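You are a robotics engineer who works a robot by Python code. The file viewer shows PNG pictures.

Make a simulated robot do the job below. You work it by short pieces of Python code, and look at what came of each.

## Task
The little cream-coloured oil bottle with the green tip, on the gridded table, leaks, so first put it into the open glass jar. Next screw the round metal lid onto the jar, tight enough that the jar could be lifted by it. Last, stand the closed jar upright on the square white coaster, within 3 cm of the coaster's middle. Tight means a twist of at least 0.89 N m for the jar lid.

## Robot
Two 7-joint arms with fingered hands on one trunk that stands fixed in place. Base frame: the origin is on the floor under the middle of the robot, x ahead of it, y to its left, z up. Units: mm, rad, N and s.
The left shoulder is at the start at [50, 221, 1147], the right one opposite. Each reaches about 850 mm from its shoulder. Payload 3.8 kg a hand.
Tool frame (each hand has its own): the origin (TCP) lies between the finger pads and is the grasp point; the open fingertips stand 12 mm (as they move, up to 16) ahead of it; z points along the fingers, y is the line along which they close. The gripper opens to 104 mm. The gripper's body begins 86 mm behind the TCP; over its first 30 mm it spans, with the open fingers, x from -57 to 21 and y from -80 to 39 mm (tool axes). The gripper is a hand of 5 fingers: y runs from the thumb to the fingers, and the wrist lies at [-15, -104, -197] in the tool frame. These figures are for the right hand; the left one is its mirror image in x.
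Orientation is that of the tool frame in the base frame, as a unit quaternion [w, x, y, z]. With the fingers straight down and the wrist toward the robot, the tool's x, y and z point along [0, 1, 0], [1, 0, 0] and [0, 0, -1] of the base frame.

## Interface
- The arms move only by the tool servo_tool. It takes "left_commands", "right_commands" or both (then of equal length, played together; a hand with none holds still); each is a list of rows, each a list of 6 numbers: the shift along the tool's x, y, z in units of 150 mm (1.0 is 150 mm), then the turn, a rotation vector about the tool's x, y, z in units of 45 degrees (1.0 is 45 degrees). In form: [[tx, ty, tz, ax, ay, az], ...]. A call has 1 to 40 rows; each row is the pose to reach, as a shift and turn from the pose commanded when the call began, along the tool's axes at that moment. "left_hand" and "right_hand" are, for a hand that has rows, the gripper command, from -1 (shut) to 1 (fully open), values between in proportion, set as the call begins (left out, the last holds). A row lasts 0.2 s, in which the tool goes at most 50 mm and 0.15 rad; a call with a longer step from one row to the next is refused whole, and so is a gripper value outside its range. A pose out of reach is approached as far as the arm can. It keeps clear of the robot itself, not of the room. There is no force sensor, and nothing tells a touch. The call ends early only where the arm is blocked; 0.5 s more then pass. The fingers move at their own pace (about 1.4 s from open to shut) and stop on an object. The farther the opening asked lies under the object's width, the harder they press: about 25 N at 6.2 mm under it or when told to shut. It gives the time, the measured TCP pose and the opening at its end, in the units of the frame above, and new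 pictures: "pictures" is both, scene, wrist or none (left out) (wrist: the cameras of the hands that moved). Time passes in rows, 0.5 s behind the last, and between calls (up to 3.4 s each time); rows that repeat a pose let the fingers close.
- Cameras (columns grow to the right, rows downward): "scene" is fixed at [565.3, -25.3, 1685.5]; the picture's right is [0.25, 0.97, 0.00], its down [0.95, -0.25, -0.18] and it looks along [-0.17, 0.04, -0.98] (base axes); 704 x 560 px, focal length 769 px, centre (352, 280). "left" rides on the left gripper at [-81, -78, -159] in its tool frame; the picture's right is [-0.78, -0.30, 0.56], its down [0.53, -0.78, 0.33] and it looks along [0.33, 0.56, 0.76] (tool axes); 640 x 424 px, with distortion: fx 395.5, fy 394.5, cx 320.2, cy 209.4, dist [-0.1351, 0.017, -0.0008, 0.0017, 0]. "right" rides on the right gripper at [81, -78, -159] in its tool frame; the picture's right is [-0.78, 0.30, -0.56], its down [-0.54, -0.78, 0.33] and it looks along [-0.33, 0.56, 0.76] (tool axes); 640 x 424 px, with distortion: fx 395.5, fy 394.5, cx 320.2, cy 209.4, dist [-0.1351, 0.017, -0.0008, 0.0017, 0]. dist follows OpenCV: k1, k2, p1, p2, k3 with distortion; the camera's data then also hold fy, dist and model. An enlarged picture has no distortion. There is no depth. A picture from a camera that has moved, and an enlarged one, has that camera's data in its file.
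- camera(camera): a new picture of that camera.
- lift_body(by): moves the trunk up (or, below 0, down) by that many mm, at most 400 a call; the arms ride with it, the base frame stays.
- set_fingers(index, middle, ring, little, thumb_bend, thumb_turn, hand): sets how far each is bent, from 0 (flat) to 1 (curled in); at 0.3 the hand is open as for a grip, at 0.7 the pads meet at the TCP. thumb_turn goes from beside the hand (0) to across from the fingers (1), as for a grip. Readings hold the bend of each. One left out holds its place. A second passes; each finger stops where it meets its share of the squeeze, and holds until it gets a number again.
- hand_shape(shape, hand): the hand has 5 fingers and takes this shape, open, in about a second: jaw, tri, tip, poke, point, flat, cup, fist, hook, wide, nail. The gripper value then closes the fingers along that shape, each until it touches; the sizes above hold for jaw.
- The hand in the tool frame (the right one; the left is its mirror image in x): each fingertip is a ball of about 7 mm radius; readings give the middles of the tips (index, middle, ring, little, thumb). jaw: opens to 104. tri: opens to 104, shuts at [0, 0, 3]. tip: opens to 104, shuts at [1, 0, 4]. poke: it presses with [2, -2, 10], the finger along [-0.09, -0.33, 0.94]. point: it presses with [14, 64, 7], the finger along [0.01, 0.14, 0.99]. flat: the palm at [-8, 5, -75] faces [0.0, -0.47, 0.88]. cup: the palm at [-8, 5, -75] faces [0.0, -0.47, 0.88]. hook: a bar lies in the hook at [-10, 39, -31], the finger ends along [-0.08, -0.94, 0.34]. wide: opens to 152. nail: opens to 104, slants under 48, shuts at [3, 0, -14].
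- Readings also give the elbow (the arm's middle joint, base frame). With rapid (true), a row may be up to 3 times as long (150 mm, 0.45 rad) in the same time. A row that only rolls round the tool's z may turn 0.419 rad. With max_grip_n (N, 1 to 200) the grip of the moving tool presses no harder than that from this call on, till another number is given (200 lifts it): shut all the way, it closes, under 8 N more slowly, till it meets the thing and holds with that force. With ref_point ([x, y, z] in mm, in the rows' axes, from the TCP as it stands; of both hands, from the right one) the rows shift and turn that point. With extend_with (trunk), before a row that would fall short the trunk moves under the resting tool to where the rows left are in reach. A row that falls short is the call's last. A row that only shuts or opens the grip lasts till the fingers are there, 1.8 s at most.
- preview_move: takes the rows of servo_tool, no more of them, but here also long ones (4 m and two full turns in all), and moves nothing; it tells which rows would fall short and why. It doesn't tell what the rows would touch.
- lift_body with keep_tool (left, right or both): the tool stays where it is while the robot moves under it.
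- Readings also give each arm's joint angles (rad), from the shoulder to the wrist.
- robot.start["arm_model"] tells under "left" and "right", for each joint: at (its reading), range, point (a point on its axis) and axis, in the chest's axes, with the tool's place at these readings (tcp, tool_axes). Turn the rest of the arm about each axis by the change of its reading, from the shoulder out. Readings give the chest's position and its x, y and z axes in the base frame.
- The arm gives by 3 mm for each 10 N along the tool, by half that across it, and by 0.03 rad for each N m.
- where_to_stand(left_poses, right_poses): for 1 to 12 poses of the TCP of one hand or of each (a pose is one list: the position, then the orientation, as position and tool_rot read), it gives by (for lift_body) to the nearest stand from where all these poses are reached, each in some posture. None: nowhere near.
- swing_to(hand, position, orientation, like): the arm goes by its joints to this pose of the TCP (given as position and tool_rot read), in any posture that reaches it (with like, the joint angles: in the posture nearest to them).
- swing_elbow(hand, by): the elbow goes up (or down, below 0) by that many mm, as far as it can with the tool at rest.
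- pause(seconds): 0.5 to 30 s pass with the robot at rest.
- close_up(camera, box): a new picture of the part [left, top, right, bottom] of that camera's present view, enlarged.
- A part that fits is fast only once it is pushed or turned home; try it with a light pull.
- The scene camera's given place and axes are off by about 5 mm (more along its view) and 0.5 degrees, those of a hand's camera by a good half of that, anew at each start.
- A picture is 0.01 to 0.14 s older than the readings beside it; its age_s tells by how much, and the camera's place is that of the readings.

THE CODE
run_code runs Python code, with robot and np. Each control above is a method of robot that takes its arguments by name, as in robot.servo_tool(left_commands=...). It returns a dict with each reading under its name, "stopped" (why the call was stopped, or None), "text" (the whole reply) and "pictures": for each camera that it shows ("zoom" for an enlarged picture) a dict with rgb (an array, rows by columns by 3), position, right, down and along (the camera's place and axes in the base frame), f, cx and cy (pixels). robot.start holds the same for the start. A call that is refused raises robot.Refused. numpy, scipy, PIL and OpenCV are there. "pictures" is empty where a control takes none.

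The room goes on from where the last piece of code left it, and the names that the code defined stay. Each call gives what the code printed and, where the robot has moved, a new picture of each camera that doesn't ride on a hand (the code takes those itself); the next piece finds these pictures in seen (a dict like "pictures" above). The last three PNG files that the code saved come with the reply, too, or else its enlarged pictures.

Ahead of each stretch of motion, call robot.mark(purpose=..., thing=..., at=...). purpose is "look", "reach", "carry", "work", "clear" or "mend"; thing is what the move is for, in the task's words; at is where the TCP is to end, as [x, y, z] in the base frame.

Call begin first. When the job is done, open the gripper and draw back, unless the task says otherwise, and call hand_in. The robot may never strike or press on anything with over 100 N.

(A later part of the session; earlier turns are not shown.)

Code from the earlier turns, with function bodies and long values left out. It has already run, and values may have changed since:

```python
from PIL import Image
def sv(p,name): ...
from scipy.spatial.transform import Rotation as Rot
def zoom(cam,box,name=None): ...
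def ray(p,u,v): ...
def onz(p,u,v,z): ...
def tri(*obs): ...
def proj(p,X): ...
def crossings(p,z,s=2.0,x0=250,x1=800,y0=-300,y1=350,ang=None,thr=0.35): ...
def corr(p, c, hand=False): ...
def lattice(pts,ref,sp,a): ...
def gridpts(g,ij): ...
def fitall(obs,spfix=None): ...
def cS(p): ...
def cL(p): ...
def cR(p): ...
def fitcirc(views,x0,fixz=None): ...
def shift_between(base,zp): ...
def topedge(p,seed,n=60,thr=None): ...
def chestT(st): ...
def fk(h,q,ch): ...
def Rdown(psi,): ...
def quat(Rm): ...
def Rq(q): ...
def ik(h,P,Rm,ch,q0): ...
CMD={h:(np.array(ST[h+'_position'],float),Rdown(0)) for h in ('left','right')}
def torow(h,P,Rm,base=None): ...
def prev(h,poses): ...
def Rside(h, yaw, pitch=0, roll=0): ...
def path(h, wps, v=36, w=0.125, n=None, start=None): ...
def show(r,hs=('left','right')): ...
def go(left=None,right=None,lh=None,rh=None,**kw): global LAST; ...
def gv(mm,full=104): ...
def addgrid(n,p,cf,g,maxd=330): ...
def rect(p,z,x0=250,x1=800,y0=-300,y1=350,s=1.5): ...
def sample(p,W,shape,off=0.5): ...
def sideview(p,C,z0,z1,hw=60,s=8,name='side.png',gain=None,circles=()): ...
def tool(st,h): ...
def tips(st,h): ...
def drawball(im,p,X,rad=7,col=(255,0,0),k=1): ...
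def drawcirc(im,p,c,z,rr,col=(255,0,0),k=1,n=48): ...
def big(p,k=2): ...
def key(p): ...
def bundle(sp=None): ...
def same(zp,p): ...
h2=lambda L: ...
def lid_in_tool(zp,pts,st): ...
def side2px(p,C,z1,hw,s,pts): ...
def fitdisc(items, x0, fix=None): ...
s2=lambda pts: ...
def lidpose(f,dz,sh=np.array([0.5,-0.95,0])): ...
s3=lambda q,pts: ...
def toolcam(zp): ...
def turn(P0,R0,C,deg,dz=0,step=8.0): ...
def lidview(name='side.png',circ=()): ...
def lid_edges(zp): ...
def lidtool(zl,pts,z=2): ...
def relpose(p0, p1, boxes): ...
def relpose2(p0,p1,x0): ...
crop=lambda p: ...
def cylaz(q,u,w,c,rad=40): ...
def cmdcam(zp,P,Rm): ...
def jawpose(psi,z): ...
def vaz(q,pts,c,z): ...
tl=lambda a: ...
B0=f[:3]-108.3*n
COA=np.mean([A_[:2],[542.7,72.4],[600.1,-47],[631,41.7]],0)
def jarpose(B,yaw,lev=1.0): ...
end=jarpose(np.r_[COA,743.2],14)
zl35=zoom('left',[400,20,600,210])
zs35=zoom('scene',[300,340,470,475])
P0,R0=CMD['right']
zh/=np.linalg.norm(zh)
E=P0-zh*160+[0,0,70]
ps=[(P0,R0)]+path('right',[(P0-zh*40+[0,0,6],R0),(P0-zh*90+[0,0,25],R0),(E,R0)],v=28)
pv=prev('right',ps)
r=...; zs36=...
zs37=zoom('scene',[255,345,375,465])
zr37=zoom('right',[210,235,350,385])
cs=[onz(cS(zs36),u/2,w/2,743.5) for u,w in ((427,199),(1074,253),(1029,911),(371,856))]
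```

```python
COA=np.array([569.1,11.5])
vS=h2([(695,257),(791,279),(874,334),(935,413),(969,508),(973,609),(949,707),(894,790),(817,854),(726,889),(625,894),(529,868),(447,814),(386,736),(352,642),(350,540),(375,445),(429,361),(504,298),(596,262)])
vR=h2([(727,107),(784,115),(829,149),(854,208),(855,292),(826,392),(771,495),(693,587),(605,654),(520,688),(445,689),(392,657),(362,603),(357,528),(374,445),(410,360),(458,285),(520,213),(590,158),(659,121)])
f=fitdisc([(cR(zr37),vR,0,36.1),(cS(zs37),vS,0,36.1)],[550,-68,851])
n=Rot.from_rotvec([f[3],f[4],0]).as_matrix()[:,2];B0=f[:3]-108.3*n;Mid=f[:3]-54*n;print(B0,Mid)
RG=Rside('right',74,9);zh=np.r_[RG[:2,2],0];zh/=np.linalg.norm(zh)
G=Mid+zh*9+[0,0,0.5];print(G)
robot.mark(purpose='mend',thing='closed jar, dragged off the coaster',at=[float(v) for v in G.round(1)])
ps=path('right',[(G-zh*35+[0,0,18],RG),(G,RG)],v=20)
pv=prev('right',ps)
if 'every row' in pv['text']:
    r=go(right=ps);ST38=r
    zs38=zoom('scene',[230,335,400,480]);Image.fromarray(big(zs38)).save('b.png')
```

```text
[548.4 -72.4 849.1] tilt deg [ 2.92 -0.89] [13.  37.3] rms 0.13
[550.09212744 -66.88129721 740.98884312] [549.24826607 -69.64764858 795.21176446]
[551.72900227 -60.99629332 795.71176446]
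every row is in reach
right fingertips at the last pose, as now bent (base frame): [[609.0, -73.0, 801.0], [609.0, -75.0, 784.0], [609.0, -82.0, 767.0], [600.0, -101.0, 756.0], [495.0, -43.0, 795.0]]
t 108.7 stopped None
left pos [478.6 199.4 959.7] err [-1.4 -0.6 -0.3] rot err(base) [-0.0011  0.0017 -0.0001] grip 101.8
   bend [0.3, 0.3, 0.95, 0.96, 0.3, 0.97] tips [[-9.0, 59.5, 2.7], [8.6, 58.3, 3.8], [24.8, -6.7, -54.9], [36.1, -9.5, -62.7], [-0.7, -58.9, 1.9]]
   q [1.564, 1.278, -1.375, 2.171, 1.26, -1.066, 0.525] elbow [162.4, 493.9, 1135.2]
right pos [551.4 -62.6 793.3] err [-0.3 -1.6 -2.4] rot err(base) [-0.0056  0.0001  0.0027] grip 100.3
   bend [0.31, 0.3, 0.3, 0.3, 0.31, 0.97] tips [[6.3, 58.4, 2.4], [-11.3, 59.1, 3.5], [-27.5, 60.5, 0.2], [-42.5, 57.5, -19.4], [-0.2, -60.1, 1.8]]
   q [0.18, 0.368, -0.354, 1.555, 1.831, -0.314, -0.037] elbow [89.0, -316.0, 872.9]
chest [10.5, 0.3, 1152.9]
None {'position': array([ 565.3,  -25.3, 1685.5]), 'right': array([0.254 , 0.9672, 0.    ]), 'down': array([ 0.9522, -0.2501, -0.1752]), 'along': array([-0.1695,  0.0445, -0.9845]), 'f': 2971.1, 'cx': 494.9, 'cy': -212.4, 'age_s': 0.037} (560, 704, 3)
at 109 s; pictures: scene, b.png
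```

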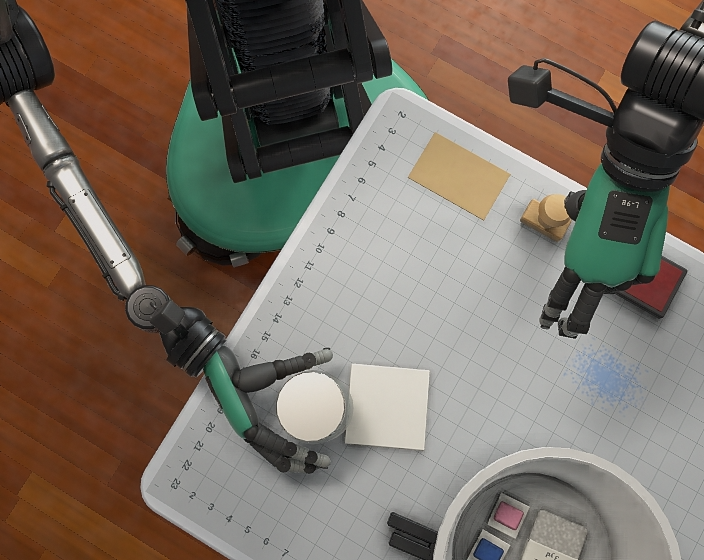

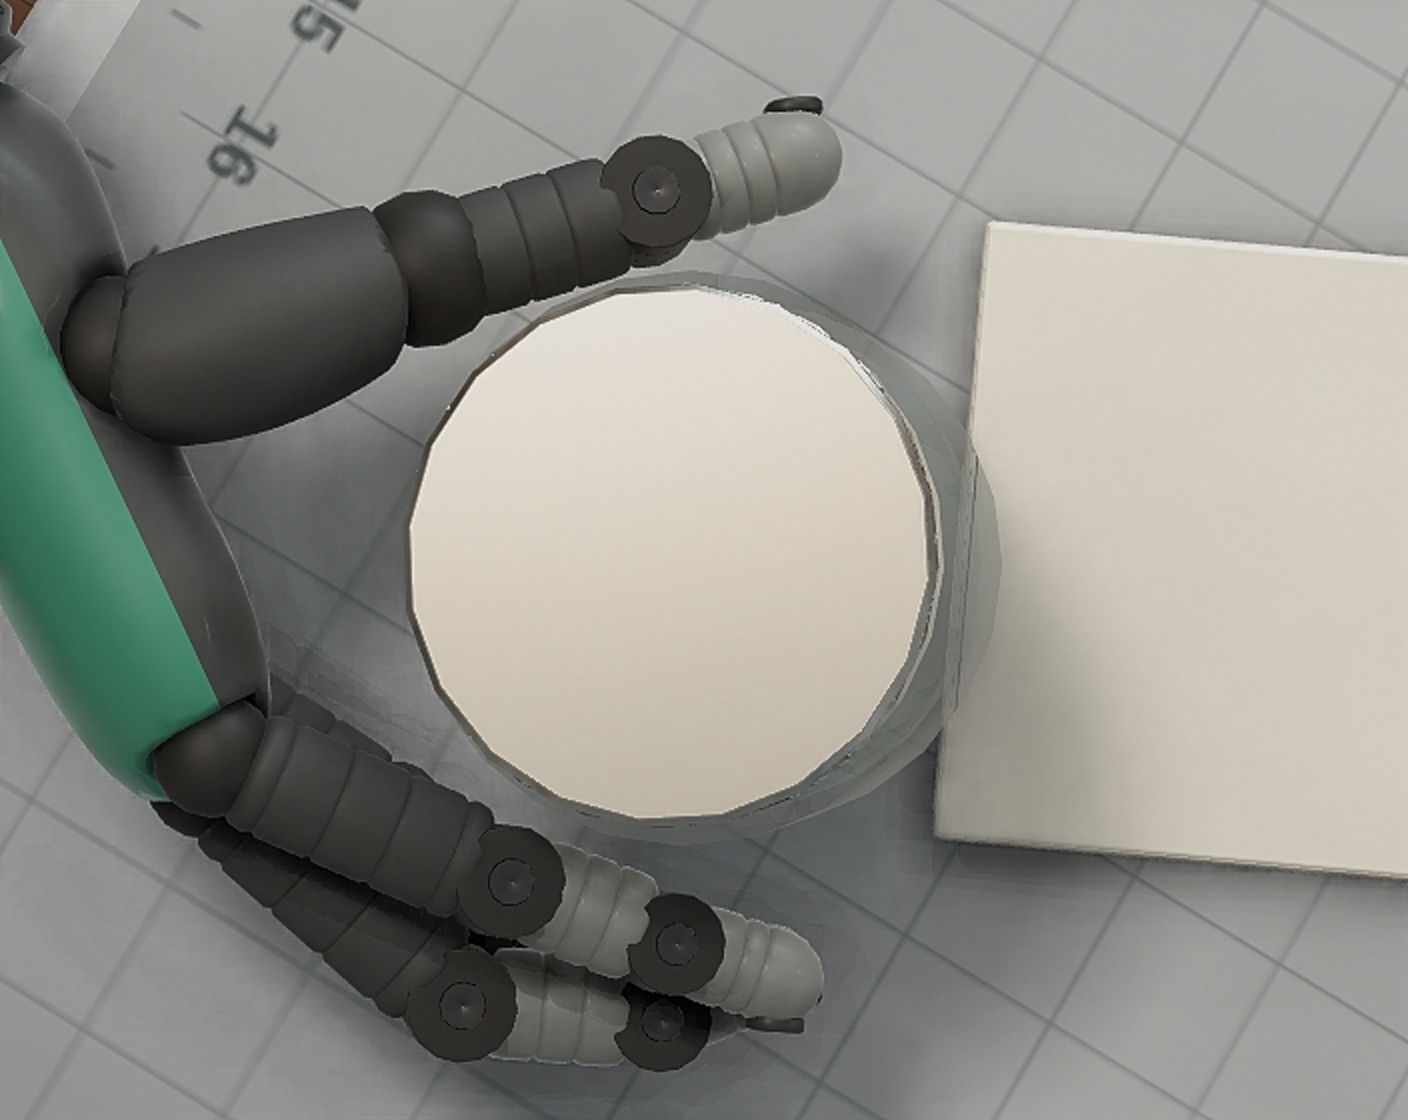

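```python
import inspect
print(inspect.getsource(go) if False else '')
print(CMD['right'][0], CMD['right'][1])
print(f, B0, COA, zh)
z=zoom('scene',[270,340,470,490],'z_now.png')
p=robot.camera(camera='right')
sv(p['pictures']['right'],'r_now.png')
print(p['text'][:1500])
```

```text
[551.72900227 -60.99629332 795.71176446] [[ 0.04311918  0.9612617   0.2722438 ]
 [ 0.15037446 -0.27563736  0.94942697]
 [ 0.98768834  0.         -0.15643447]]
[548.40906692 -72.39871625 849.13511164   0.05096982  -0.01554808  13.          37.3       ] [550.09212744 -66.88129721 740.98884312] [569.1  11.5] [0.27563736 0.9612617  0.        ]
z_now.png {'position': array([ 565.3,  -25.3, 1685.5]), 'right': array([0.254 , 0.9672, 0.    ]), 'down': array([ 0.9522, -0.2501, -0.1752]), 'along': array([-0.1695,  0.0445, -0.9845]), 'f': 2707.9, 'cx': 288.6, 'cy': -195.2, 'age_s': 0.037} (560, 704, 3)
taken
at 109 s; pictures: z_now.png, r_now.png
```

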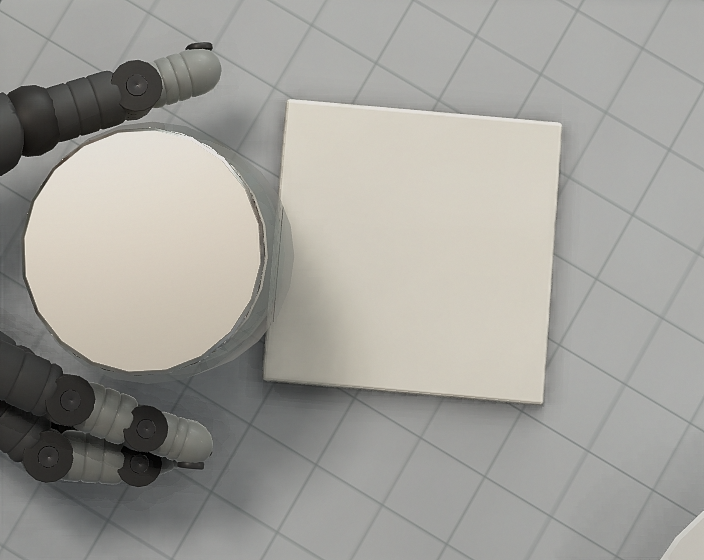

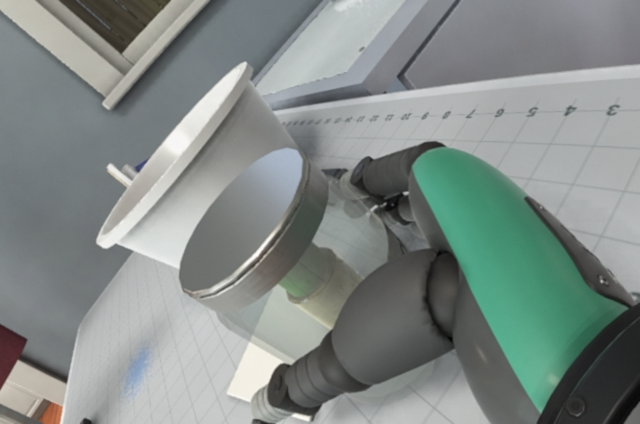

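```python
robot.mark(purpose='mend',thing='closed jar: grip it again to stand it on the coaster',at=[float(x) for x in CMD['right'][0]])
r=go(right=[CMD['right']],rh=-1)
print(r['text'][:1500])
z=zoom('scene',[270,340,470,490],'z_now.png')
```

```text
t 109.9 stopped None
left pos [478.7 199.4 959.6] err [-1.3 -0.6 -0.4] rot err(base) [-0.0011  0.0017 -0.0001] grip 101.8
   bend [0.3, 0.3, 0.95, 0.96, 0.3, 0.97] tips [[-9.0, 59.5, 2.7], [8.6, 58.3, 3.8], [24.8, -6.7, -54.9], [36.1, -9.5, -62.7], [-0.7, -58.9, 1.9]]
   q [1.564, 1.278, -1.375, 2.171, 1.26, -1.066, 0.525] elbow [162.4, 493.9, 1135.2]
right pos [551.8 -62.7 793. ] err [ 0.1 -1.7 -2.7] rot err(base) [ 0.004  -0.0032  0.0027] grip 86.4
   bend [0.38, 0.41, 0.42, 0.4, 0.33, 0.97] tips [[5.8, 48.1, 4.2], [-10.4, 44.2, 3.5], [-27.2, 43.7, 0.1], [-42.6, 48.0, -15.3], [-0.4, -55.5, 3.1]]
   q [0.176, 0.354, -0.342, 1.548, 1.845, -0.326, -0.058] elbow [88.7, -311.8, 871.8]
chest [10.6, 0.3, 1152.9]
time_s: 109.9
left_position: [478.7, 199.4, 959.6]
left_tool_rot: [0.0, 0.843, 0.537, -0.001]
left_grip_width: 101.8
left_shape: tri
left_bend: [0.3, 0.3, 0.95, 0.96, 0.3, 0.97]
left_fingertips: [[-9.0, 59.5, 2.7], [8.6, 58.3, 3.8], [24.8, -6.7, -54.9], [36.1, -9.5, -62.7], [-0.7, -58.9, 1.9]]
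left_joint angles: [1.564, 1.278, -1.375, 2.171, 1.26, -1.066, 0.525]
left_elbow: [162.4, 493.9, 1135.2]
right_position: [551.8, -62.7, 793.0]
right_tool_rot: [-0.392, 0.605, 0.458, 0.52]
right_grip_width: 86.4
right_shape: jaw
right_bend: [0.38, 0.41, 0.42, 0.4, 0.33, 0.97]
right_fingertips: [[5.8, 48.1, 4.2], [-10.4, 44.2, 3.5], [-27.2, 43.7, 0.1], [-42.6, 48.0, -15.3], [-0.4, -55.5, 3.1]]
right_joint angles: [0.176, 0.354, -0.342, 1.548, 1.845, -0.326, -0.058]
right_elbow: [88.7, -311.8, 871.8]
right joints allow a turn about the tool's z of: [0.0, -1.396]
trunk travel left (down, up): [-225.0, 231.0]
chest position: [10.6, 0.3, 1152.9]
chest axes: [[0.9901, 0.0, -0.1405], [0.0, 1.0, 0.0], [0.1405, 0.0, 0.9901]]
z_now.png {'position': array([ 565.3,  -25.3, 1685.5]), 'right': array([0.254 , 0.9672, 0.    ]), 'down': array([ 0.9522, -0.2501, -0.1752]), 'along': array([-0.1695,  0.0445, -0.9845]), 'f': 2707.9, 'cx': 288.6, 'cy': -195.2, 'age_s': 0.091} (560, 704, 3)
at 110 s; pictures: scene, z_now.png
```

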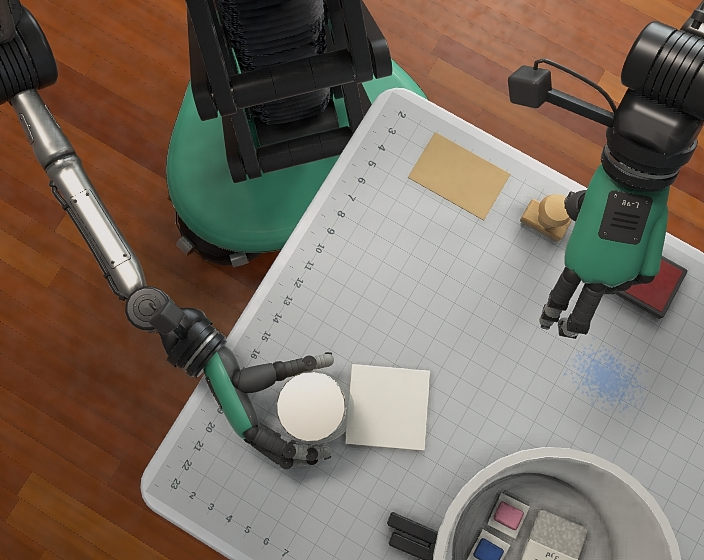

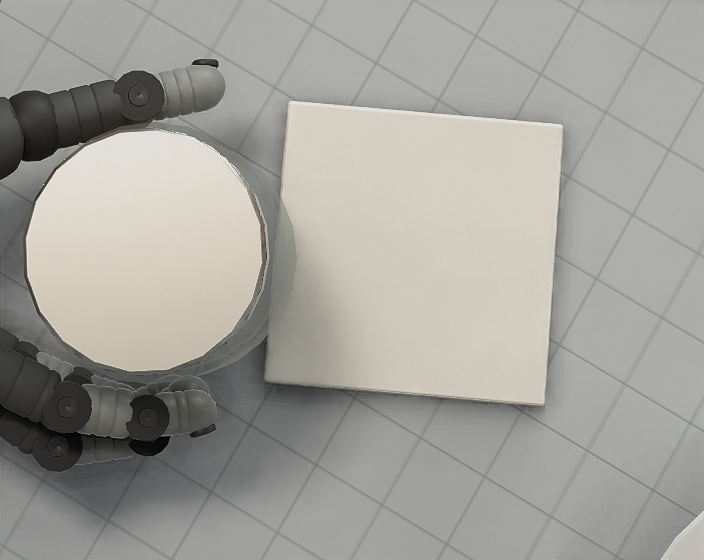

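```python
P0,R0=CMD['right']; P0=np.array(P0).copy(); R0=np.array(R0).copy()
def jarpose(B,lev):
    Rr=Rot.from_rotvec(-lev*np.array([f[3],f[4],0])).as_matrix()
    return (np.array(B,float)+Rr@(P0-B0), Rr@R0)
# check tilt convention
ax=Rot.from_rotvec([f[3],f[4],0]).apply([0,0,1]); print('axis',ax, 'top-bottom',(f[:3]-B0)/np.linalg.norm(f[:3]-B0))
Bc=np.array([COA[0],COA[1],743.2])
def sm(t): return t*t*(3-2*t)
rows=[jarpose(B0,0)]
# lift
for dz,lev,s in [(3,0,0),(9,0.15,0),(16,0.45,0.03),(20,0.8,0.14),(22,1,0.33),(22,1,0.56),(21,1,0.78),(18,1,0.93),(14,1,1),(10,1,1),(8,1,1)]:
    B=B0.copy(); B[:2]=B0[:2]+(Bc[:2]-B0[:2])*s; B[2]=B0[2]+dz
    rows.append(jarpose(B,lev))
pv=prev('right',rows); print(pv['text'][:400])
print(rows[-1][0])
```

```text
axis [-0.01554073 -0.0509457   0.9985805 ] top-bottom [-0.01554073 -0.0509457   0.9985805 ]
every row is in reach
right fingertips at the last pose, as now bent (base frame): [[617.0, 13.0, 808.0], [616.0, 9.0, 791.0], [613.0, 2.0, 776.0], [609.0, -14.0, 764.0], [523.0, 38.0, 803.0]]
every row is in reach
right fingertips at the last pose, as now bent (base frame): [[617.0, 13.0, 808.0], [616.0, 9.0, 791.0], [613.0, 2.0, 776.0], [609.0, -14.0, 764.0], [523.0, 38.0, 803.0]]
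[571.58477957  20.16461026 803.30883161]
at 110 s; pictures: scene
```

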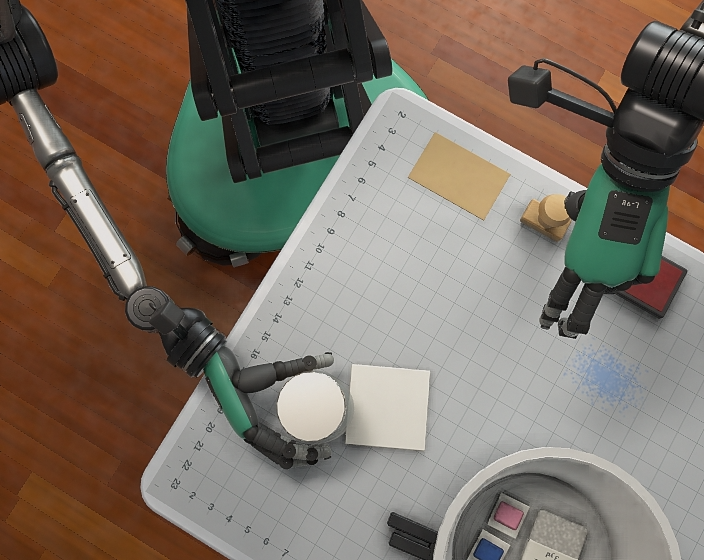

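```python
robot.mark(purpose='mend',thing='closed jar: carry it back to the middle of the coaster',at=[float(x) for x in jarpose(Bc,1)[0]])
r=go(right=rows)
z=zoom('scene',[300,340,470,475],'z_now.png')
zl=zoom('left',[400,20,600,210],'zl.png')
p=robot.camera(camera='right'); sv(p['pictures']['right'],'r_now.png')
```

```text
t 112.8 stopped None
left pos [478.8 199.5 959.5] err [-1.2 -0.5 -0.5] rot err(base) [-0.0011  0.0017 -0.0001] grip 101.8
   bend [0.3, 0.3, 0.95, 0.96, 0.3, 0.97] tips [[-9.0, 59.5, 2.7], [8.6, 58.3, 3.8], [24.8, -6.7, -54.9], [36.1, -9.5, -62.7], [-0.7, -58.9, 1.9]]
   q [1.564, 1.279, -1.374, 2.173, 1.262, -1.066, 0.525] elbow [163.0, 494.1, 1137.1]
right pos [573.4  19.5 803.6] err [ 1.8 -0.7  0.3] rot err(base) [ 0.0005 -0.0014 -0.0022] grip 80.3
   bend [0.43, 0.43, 0.43, 0.45, 0.37, 0.99] tips [[6.6, 41.7, 4.7], [-10.8, 43.0, 3.9], [-27.3, 42.8, 0.7], [-42.8, 41.4, -11.7], [-0.6, -44.7, 4.7]]
   q [0.337, 0.297, -0.562, 1.508, 1.136, -0.171, 0.649] elbow [130.5, -291.0, 873.0]
chest [11.7, 0.2, 1151.5]
z_now.png {'position': array([ 565.3,  -25.3, 1685.5]), 'right': array([0.254 , 0.9672, 0.    ]), 'down': array([ 0.9522, -0.2501, -0.1752]), 'along': array([-0.1695,  0.0445, -0.9845]), 'f': 3185.8, 'cx': 215.3, 'cy': -248.0, 'age_s': 0.101} (560, 704, 3)
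zl.png {'position': array([ 375. ,  158.3, 1121.2]), 'right': array([-0.5954, -0.5792, -0.5568]), 'down': array([-0.4807,  0.8121, -0.3309]), 'along': array([ 0.6438,  0.0707, -0.7619]), 'f': 785.3, 'cx': -69.4, 'cy': 420.5, 'age_s': 0.04} (422, 640, 3)
at 113 s; pictures: scene, z_now.png, zl.png, r_now.png
```

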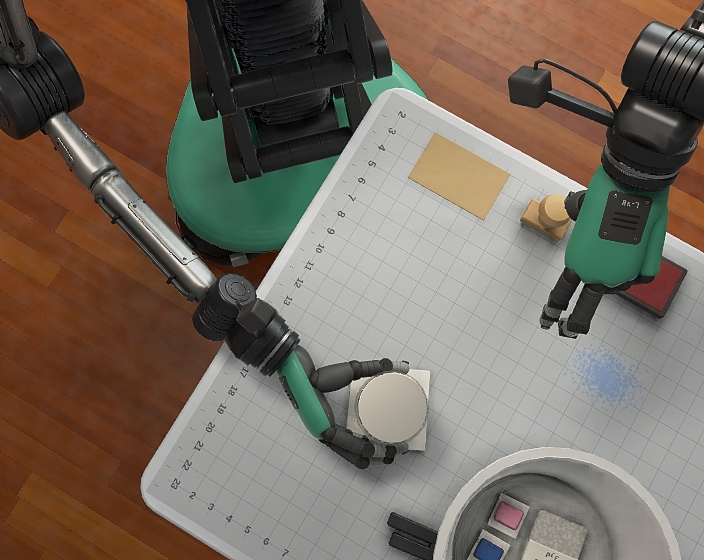

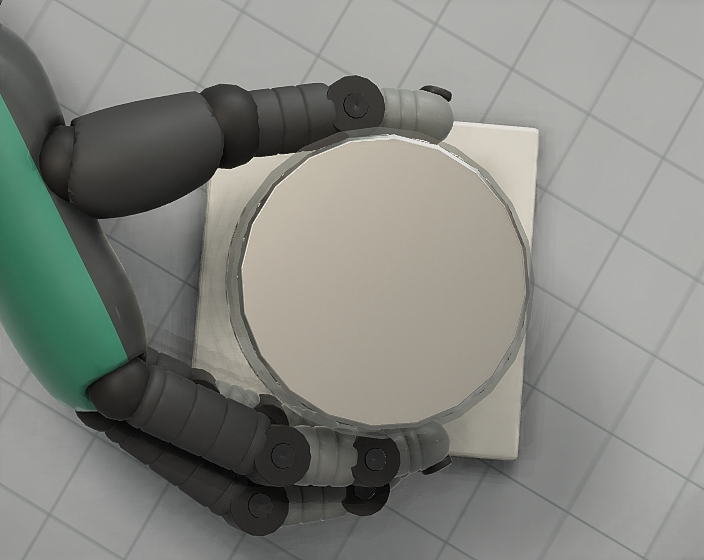

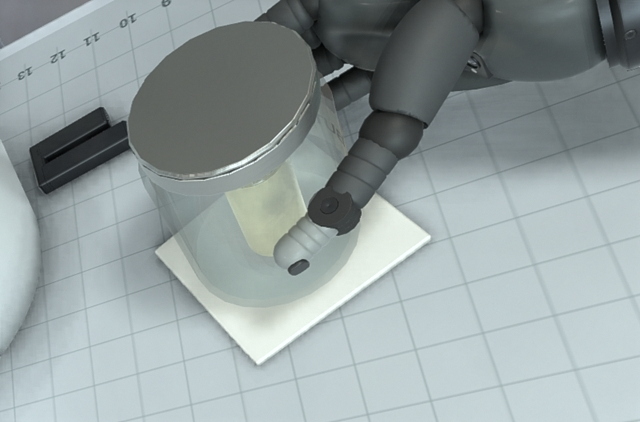

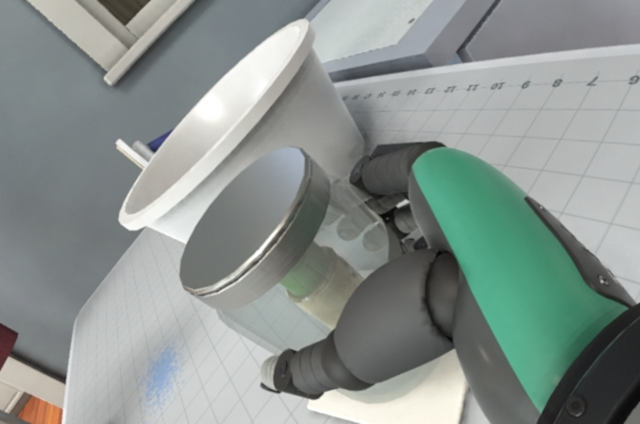

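```python
from PIL import Image
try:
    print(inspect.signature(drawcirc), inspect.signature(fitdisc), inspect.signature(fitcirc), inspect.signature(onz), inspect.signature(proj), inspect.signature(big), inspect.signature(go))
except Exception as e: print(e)
import cv2
def ring(im,cam,c,zz,rad,col=(255,0,0),k=2):
    a=np.linspace(0,2*np.pi,48,endpoint=False)
    for t in a:
        u=proj(cam,np.array([c[0]+rad*np.cos(t),c[1]+rad*np.sin(t),zz]))
        u=np.array(u).ravel()
        cv2.circle(im,(int(round(u[0]*k)),int(round(u[1]*k))),2,col,-1)
def up(p,k=2): return cv2.resize(np.ascontiguousarray(p['rgb']),None,fx=k,fy=k,interpolation=cv2.INTER_CUBIC)
im=up(z); ring(im,cS(z),COA,749+108.3,36); ring(im,cS(z),COA,744,40,(0,0,255)); Image.fromarray(im).save('c1.png')
im=up(zl); ring(im,cL(zl),COA,749+108.3,36); ring(im,cL(zl),COA,749,40,(0,0,255)); Image.fromarray(im).save('c2.png')
```

```text
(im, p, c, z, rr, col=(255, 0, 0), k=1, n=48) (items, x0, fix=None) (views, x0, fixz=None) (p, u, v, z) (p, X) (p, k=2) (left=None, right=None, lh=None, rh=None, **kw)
at 113 s; pictures: c1.png, c2.png
```

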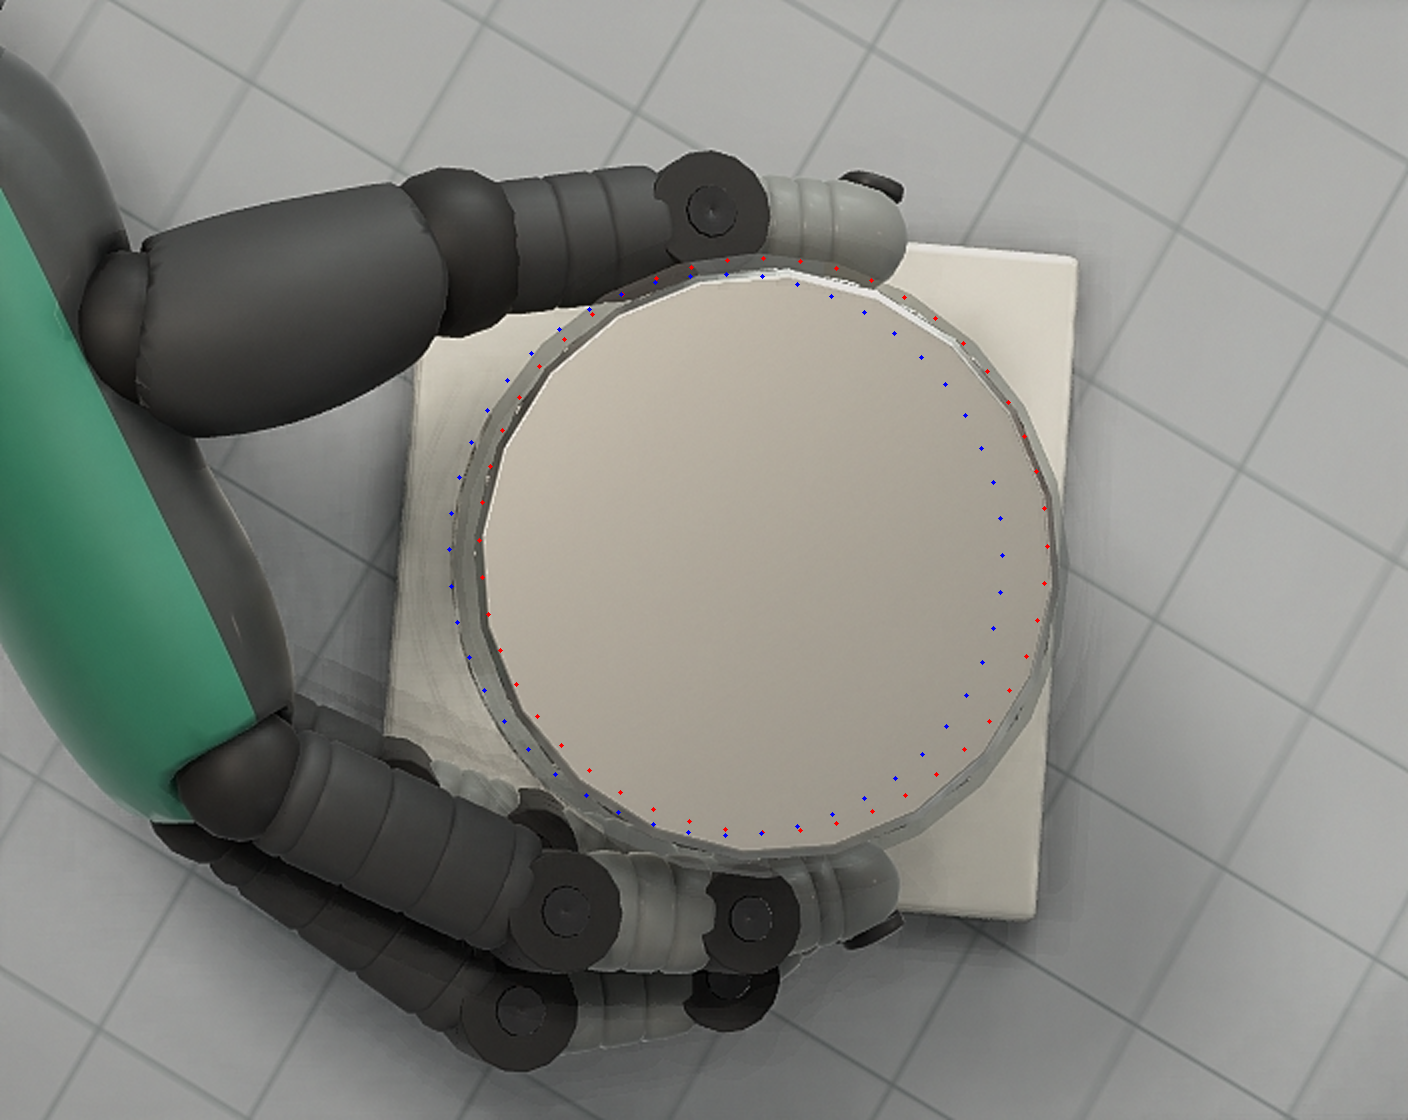

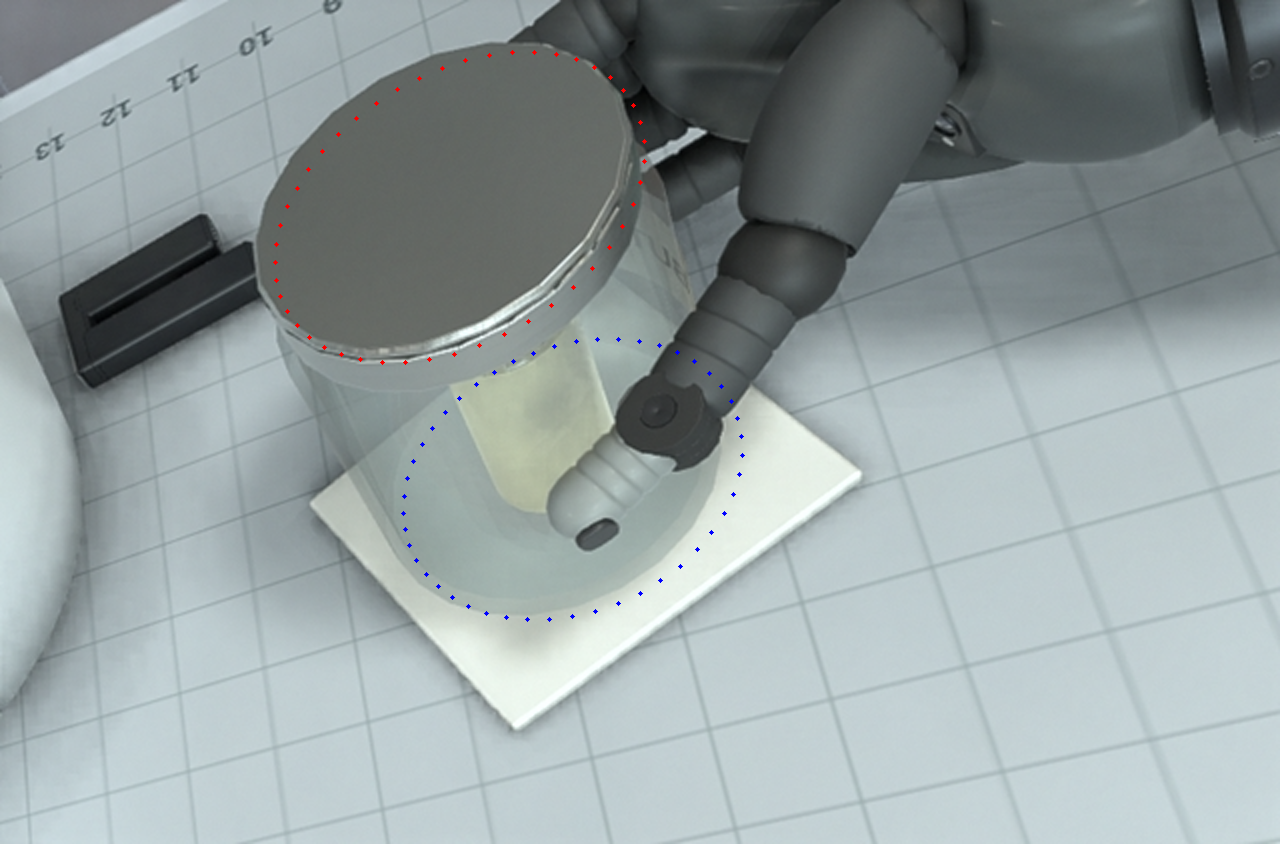

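```python
rows=[jarpose([COA[0]-d,COA[1],zz],1) for d,zz in [(0.5,746.5),(1,744.2),(1,742.8),(1,742.3)]]
r=go(right=rows)
zl2=zoom('left',[400,20,600,210],'zl.png')
im=up(zl2); ring(im,cL(zl2),COA,744+108.3,36); ring(im,cL(zl2),COA,744,40,(0,0,255)); Image.fromarray(im).save('c2.png')
p=robot.camera(camera='right'); sv(p['pictures']['right'],'r_now2.png')
```

```text
t 114.2 stopped None
left pos [478.7 199.4 959.5] err [-1.3 -0.6 -0.5] rot err(base) [-0.0011  0.0017 -0.0001] grip 101.8
   bend [0.3, 0.3, 0.95, 0.96, 0.3, 0.97] tips [[-9.0, 59.5, 2.7], [8.6, 58.3, 3.8], [24.8, -6.7, -54.9], [36.1, -9.5, -62.7], [-0.7, -58.9, 1.9]]
   q [1.564, 1.279, -1.375, 2.173, 1.262, -1.066, 0.525] elbow [163.0, 494.1, 1137.1]
right pos [571.5  20.  796.6] err [ 0.9 -0.2 -0. ] rot err(base) [ 0.0005 -0.0014 -0.0022] grip 79.8
   bend [0.43, 0.43, 0.43, 0.45, 0.37, 0.99] tips [[6.6, 41.7, 4.7], [-10.8, 43.0, 3.9], [-27.3, 42.8, 0.7], [-42.8, 41.4, -11.7], [-0.6, -44.7, 4.7]]
   q [0.346, 0.318, -0.6, 1.494, 1.178, -0.133, 0.63] elbow [132.5, -297.5, 876.6]
chest [11.5, 0.2, 1151.5]
zl.png {'position': array([ 374.9,  158.3, 1121.2]), 'right': array([-0.5953, -0.5792, -0.5569]), 'down': array([-0.4806,  0.8121, -0.3309]), 'along': array([ 0.6439,  0.0707, -0.7619]), 'f': 785.3, 'cx': -69.4, 'cy': 420.5, 'age_s': 0.044} (422, 640, 3)
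at 114 s; pictures: scene, zl.png, c2.png, r_now2.png
```

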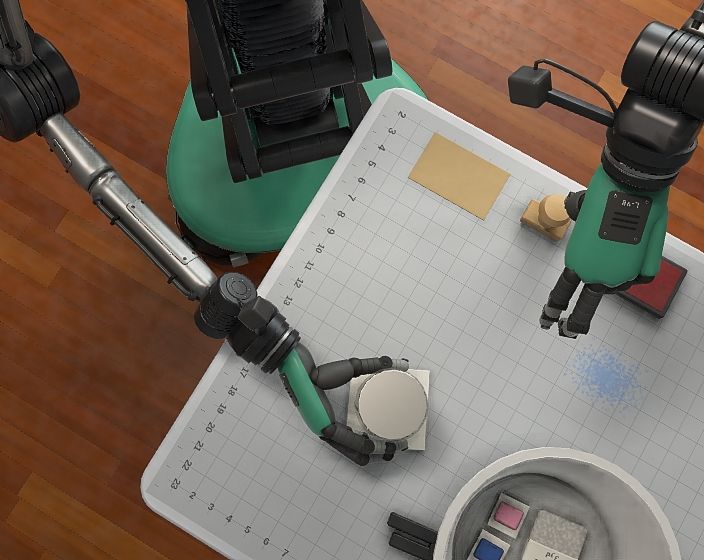

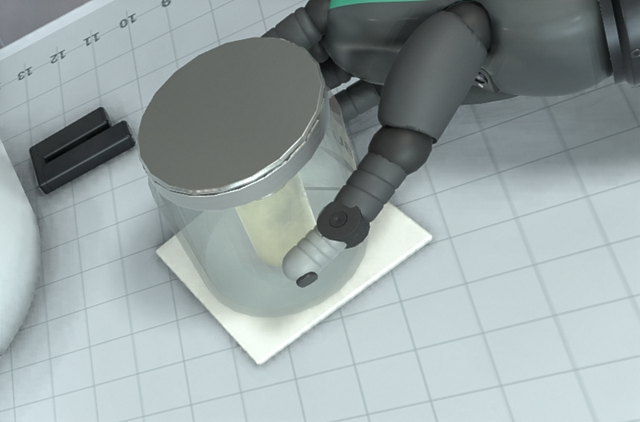

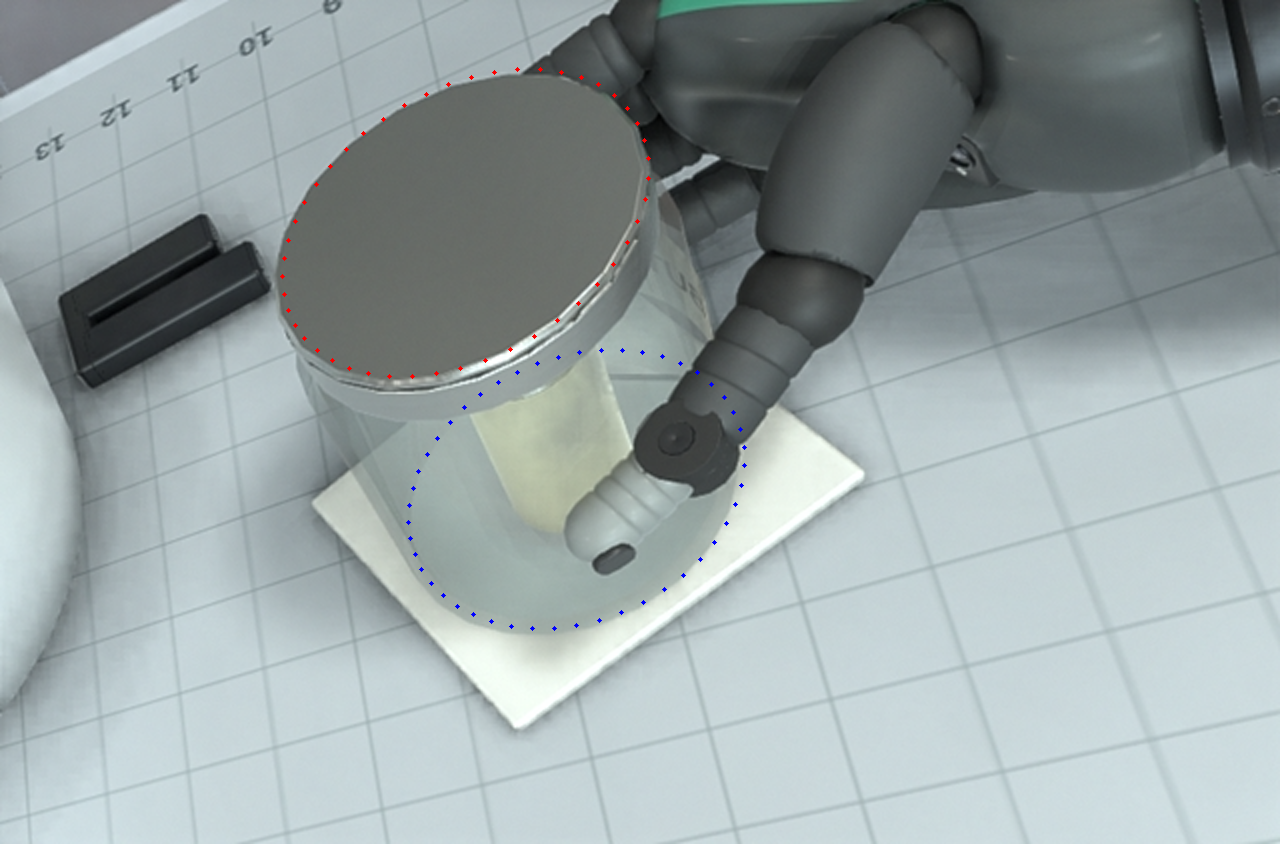

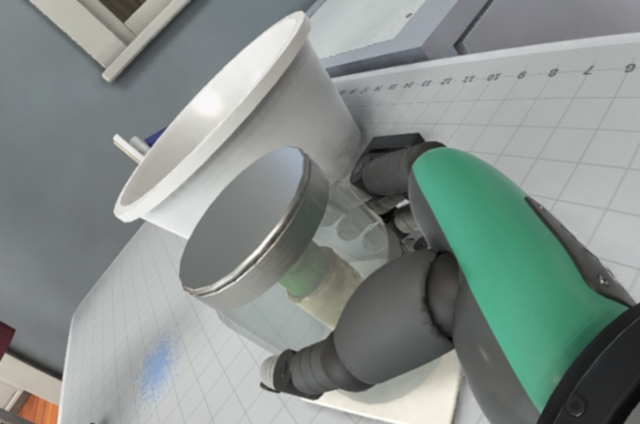

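```python
rows=[jarpose([COA[0]-1,COA[1],zz],1) for zz in [741.4,740.7]]
r=go(right=rows)
zl3=zoom('left',[400,20,600,210],'zl.png')
im=up(zl3); ring(im,cL(zl3),COA,744+108.3,36); ring(im,cL(zl3),COA,744,40,(0,0,255)); Image.fromarray(im).save('c2.png')
```

```text
t 114.8 stopped None
left pos [478.5 199.4 959.6] err [-1.5 -0.6 -0.4] rot err(base) [-0.0011  0.0017 -0.0001] grip 101.8
   bend [0.3, 0.3, 0.95, 0.96, 0.3, 0.97] tips [[-9.0, 59.5, 2.7], [8.6, 58.3, 3.8], [24.8, -6.7, -54.9], [36.1, -9.5, -62.7], [-0.7, -58.9, 1.9]]
   q [1.564, 1.279, -1.375, 2.173, 1.262, -1.066, 0.525] elbow [163.0, 494.1, 1137.1]
right pos [571.1  20.4 796.1] err [0.5 0.2 1.1] rot err(base) [-0.0027 -0.0039 -0.0007] grip 79.7
   bend [0.43, 0.43, 0.43, 0.45, 0.37, 0.99] tips [[6.6, 41.7, 4.7], [-10.8, 43.0, 3.9], [-27.3, 42.8, 0.7], [-42.8, 41.4, -11.7], [0.8, -45.8, 4.1]]
   q [0.349, 0.321, -0.607, 1.492, 1.183, -0.124, 0.627] elbow [132.5, -297.5, 876.6]
chest [11.3, 0.2, 1151.5]
zl.png {'position': array([ 374.7,  158.3, 1121.3]), 'right': array([-0.5952, -0.5791, -0.5571]), 'down': array([-0.4805,  0.8122, -0.331 ]), 'along': array([ 0.6441,  0.0707, -0.7617]), 'f': 785.3, 'cx': -69.4, 'cy': 420.5, 'age_s': 0.03} (422, 640, 3)
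at 115 s; pictures: scene, zl.png, c2.png
```

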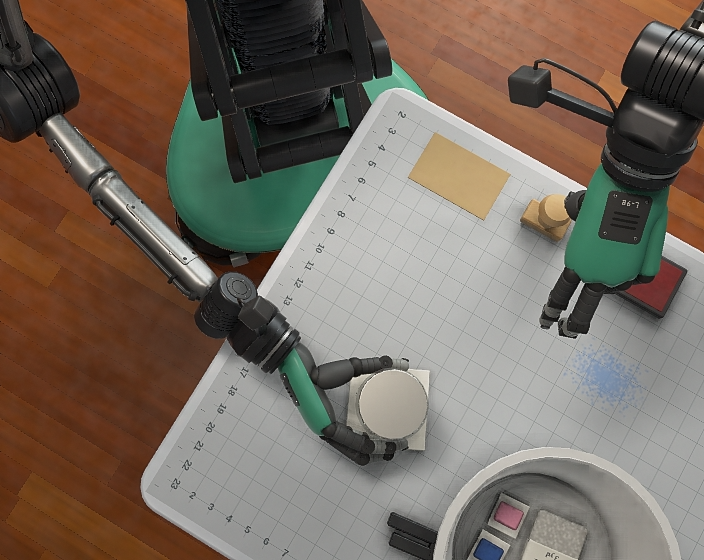

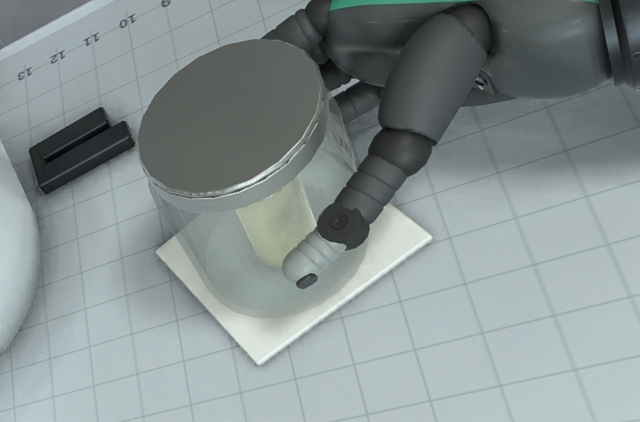

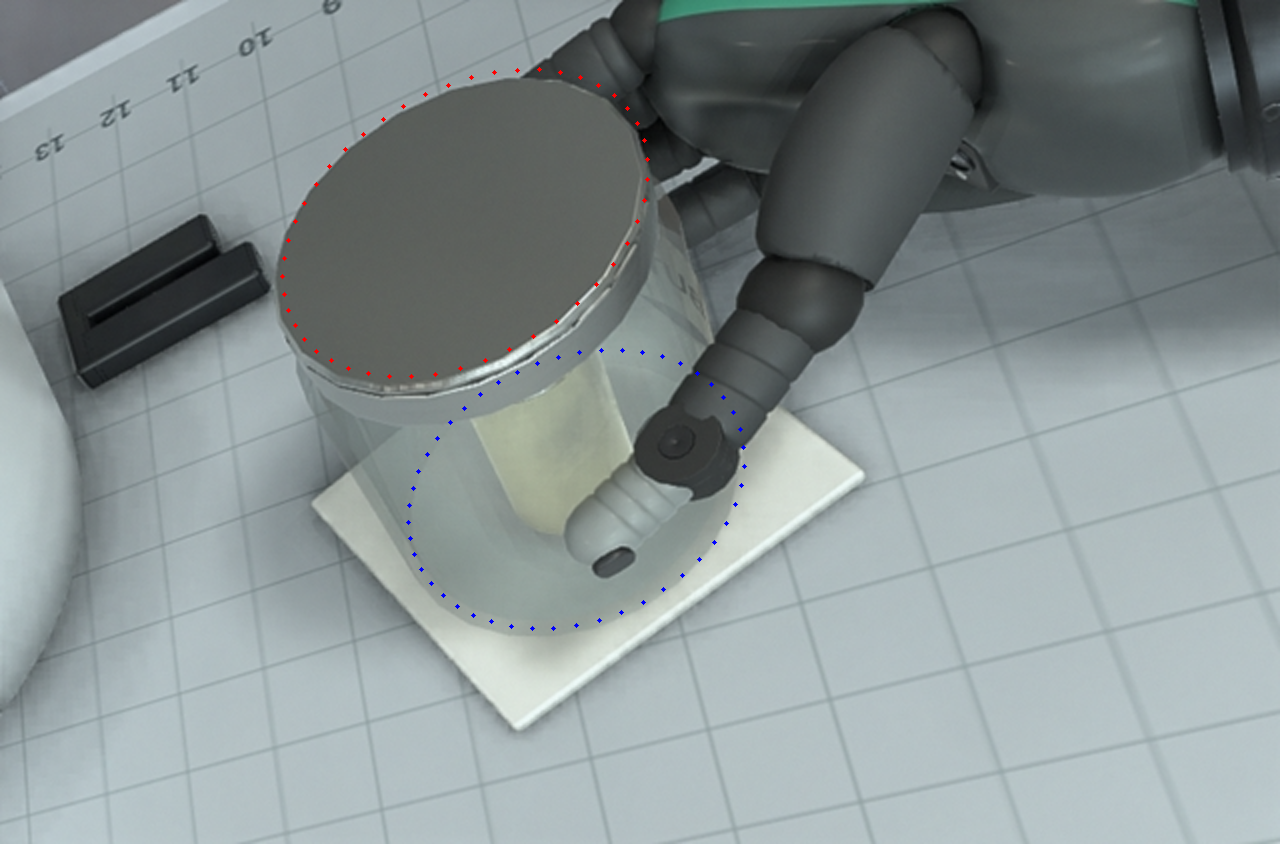

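```python
Pn,Rn=CMD['right']
END=np.array(Pn)-zh*160+np.array([0,0,70])
robot.mark(purpose='clear',thing='closed jar on the coaster: let go and draw back',at=[float(x) for x in END])
r=go(right=[CMD['right']],rh=1)
z=zoom('scene',[300,340,470,475],'z_now.png')
```

```text
t 116.6 stopped None
left pos [478.6 199.4 959.6] err [-1.4 -0.6 -0.4] rot err(base) [-0.0011  0.0017 -0.0001] grip 101.8
   bend [0.3, 0.3, 0.95, 0.96, 0.3, 0.97] tips [[-9.0, 59.5, 2.7], [8.6, 58.3, 3.8], [24.8, -6.7, -54.9], [36.1, -9.5, -62.7], [-0.7, -58.9, 1.9]]
   q [1.564, 1.279, -1.374, 2.173, 1.262, -1.066, 0.525] elbow [163.0, 494.1, 1137.1]
right pos [570.6  21.  793.7] err [ 0.   0.8 -1.3] rot err(base) [-0.0014 -0.0009 -0.0002] grip 98.2
   bend [0.31, 0.3, 0.3, 0.33, 0.33, 0.97] tips [[5.4, 56.7, 3.3], [-10.8, 59.3, 4.4], [-27.7, 60.0, 0.3], [-41.2, 54.8, -17.9], [0.1, -58.8, 1.9]]
   q [0.349, 0.321, -0.609, 1.492, 1.185, -0.126, 0.628] elbow [132.5, -297.5, 876.6]
chest [11.4, 0.2, 1151.5]
z_now.png {'position': array([ 565.3,  -25.3, 1685.5]), 'right': array([0.254 , 0.9672, 0.    ]), 'down': array([ 0.9522, -0.2501, -0.1752]), 'along': array([-0.1695,  0.0445, -0.9845]), 'f': 3185.8, 'cx': 215.3, 'cy': -248.0, 'age_s': 0.097} (560, 704, 3)
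at 117 s; pictures: scene, z_now.png
```

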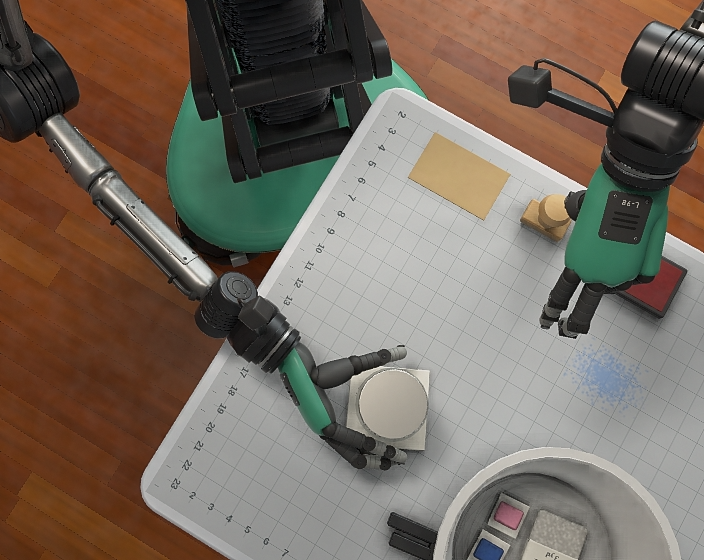

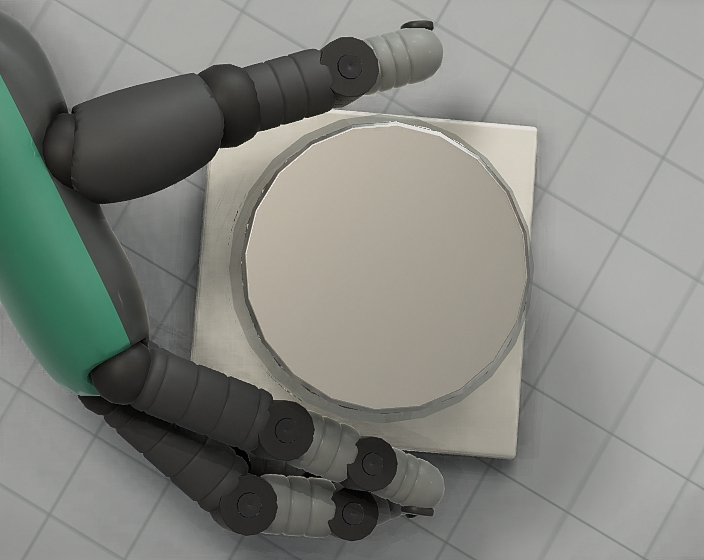

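```python
Pn=np.array(Pn); zt=np.array(Rn)[:,2].copy(); zt[2]=0; zt/=np.linalg.norm(zt); print(zt)
rows=[(Pn-zt*d+np.array([0,0,h]),Rn) for d,h in [(4,1),(13,3),(27,7),(46,13),(69,22),(94,34),(118,47),(138,58),(152,66),(160,70)]]
pv=prev('right',rows)
if 'every row' in pv['text']:
    r=go(right=rows)
    z=zoom('scene',[300,340,470,475],'z_now.png')
    zl=zoom('left',[400,20,600,210],'zl.png')
    p=robot.camera(camera='right'); sv(p['pictures']['right'],'r_now.png')
```

```text
[0.27547637 0.96130784 0.        ]
every row is in reach
right fingertips at the last pose, as now bent (base frame): [[583.0, -146.0, 870.0], [584.0, -149.0, 853.0], [583.0, -156.0, 837.0], [572.0, -174.0, 827.0], [471.0, -116.0, 864.0]]
t 119.1 stopped None
left pos [478.6 199.4 959.6] err [-1.4 -0.6 -0.4] rot err(base) [-0.0011  0.0017 -0.0001] grip 101.8
   bend [0.3, 0.3, 0.95, 0.96, 0.3, 0.97] tips [[-9.0, 59.5, 2.7], [8.6, 58.3, 3.8], [24.8, -6.7, -54.9], [36.1, -9.5, -62.7], [-0.7, -58.9, 1.9]]
   q [1.564, 1.279, -1.374, 2.173, 1.262, -1.066, 0.525] elbow [163.0, 494.1, 1137.1]
right pos [ 528.1 -133.6  864. ] err [ 1.6  0.  -1. ] rot err(base) [ 0.0001  0.0018 -0.0014] grip 98.2
   bend [0.31, 0.3, 0.3, 0.33, 0.33, 0.97] tips [[5.4, 56.7, 3.3], [-10.8, 59.3, 4.4], [-27.7, 60.0, 0.3], [-41.2, 54.8, -17.9], [0.1, -58.8, 1.9]]
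   q [0.122, 0.801, -0.377, 1.864, 1.737, -0.192, 0.412] elbow [75.7, -424.8, 933.8]
chest [11.5, 0.2, 1151.4]
z_now.png {'position': array([ 565.3,  -25.3, 1685.5]), 'right': array([0.254 , 0.9672, 0.    ]), 'down': array([ 0.9522, -0.2501, -0.1752]), 'along': array([-0.1695,  0.0445, -0.9845]), 'f': 3185.8, 'cx': 215.3, 'cy': -248.0, 'age_s': 0.072} (560, 704, 3)
zl.png {'position': array([ 374.8,  158.3, 1121.2]), 'right': array([-0.5952, -0.5792, -0.5569]), 'down': array([-0.4807,  0.8121, -0.3309]), 'along': array([ 0.644 ,  0.0708, -0.7618]), 'f': 785.3, 'cx': -69.4, 'cy': 420.5, 'age_s': 0.044} (422, 640, 3)
at 119 s; pictures: scene, z_now.png, zl.png, r_now.png
```

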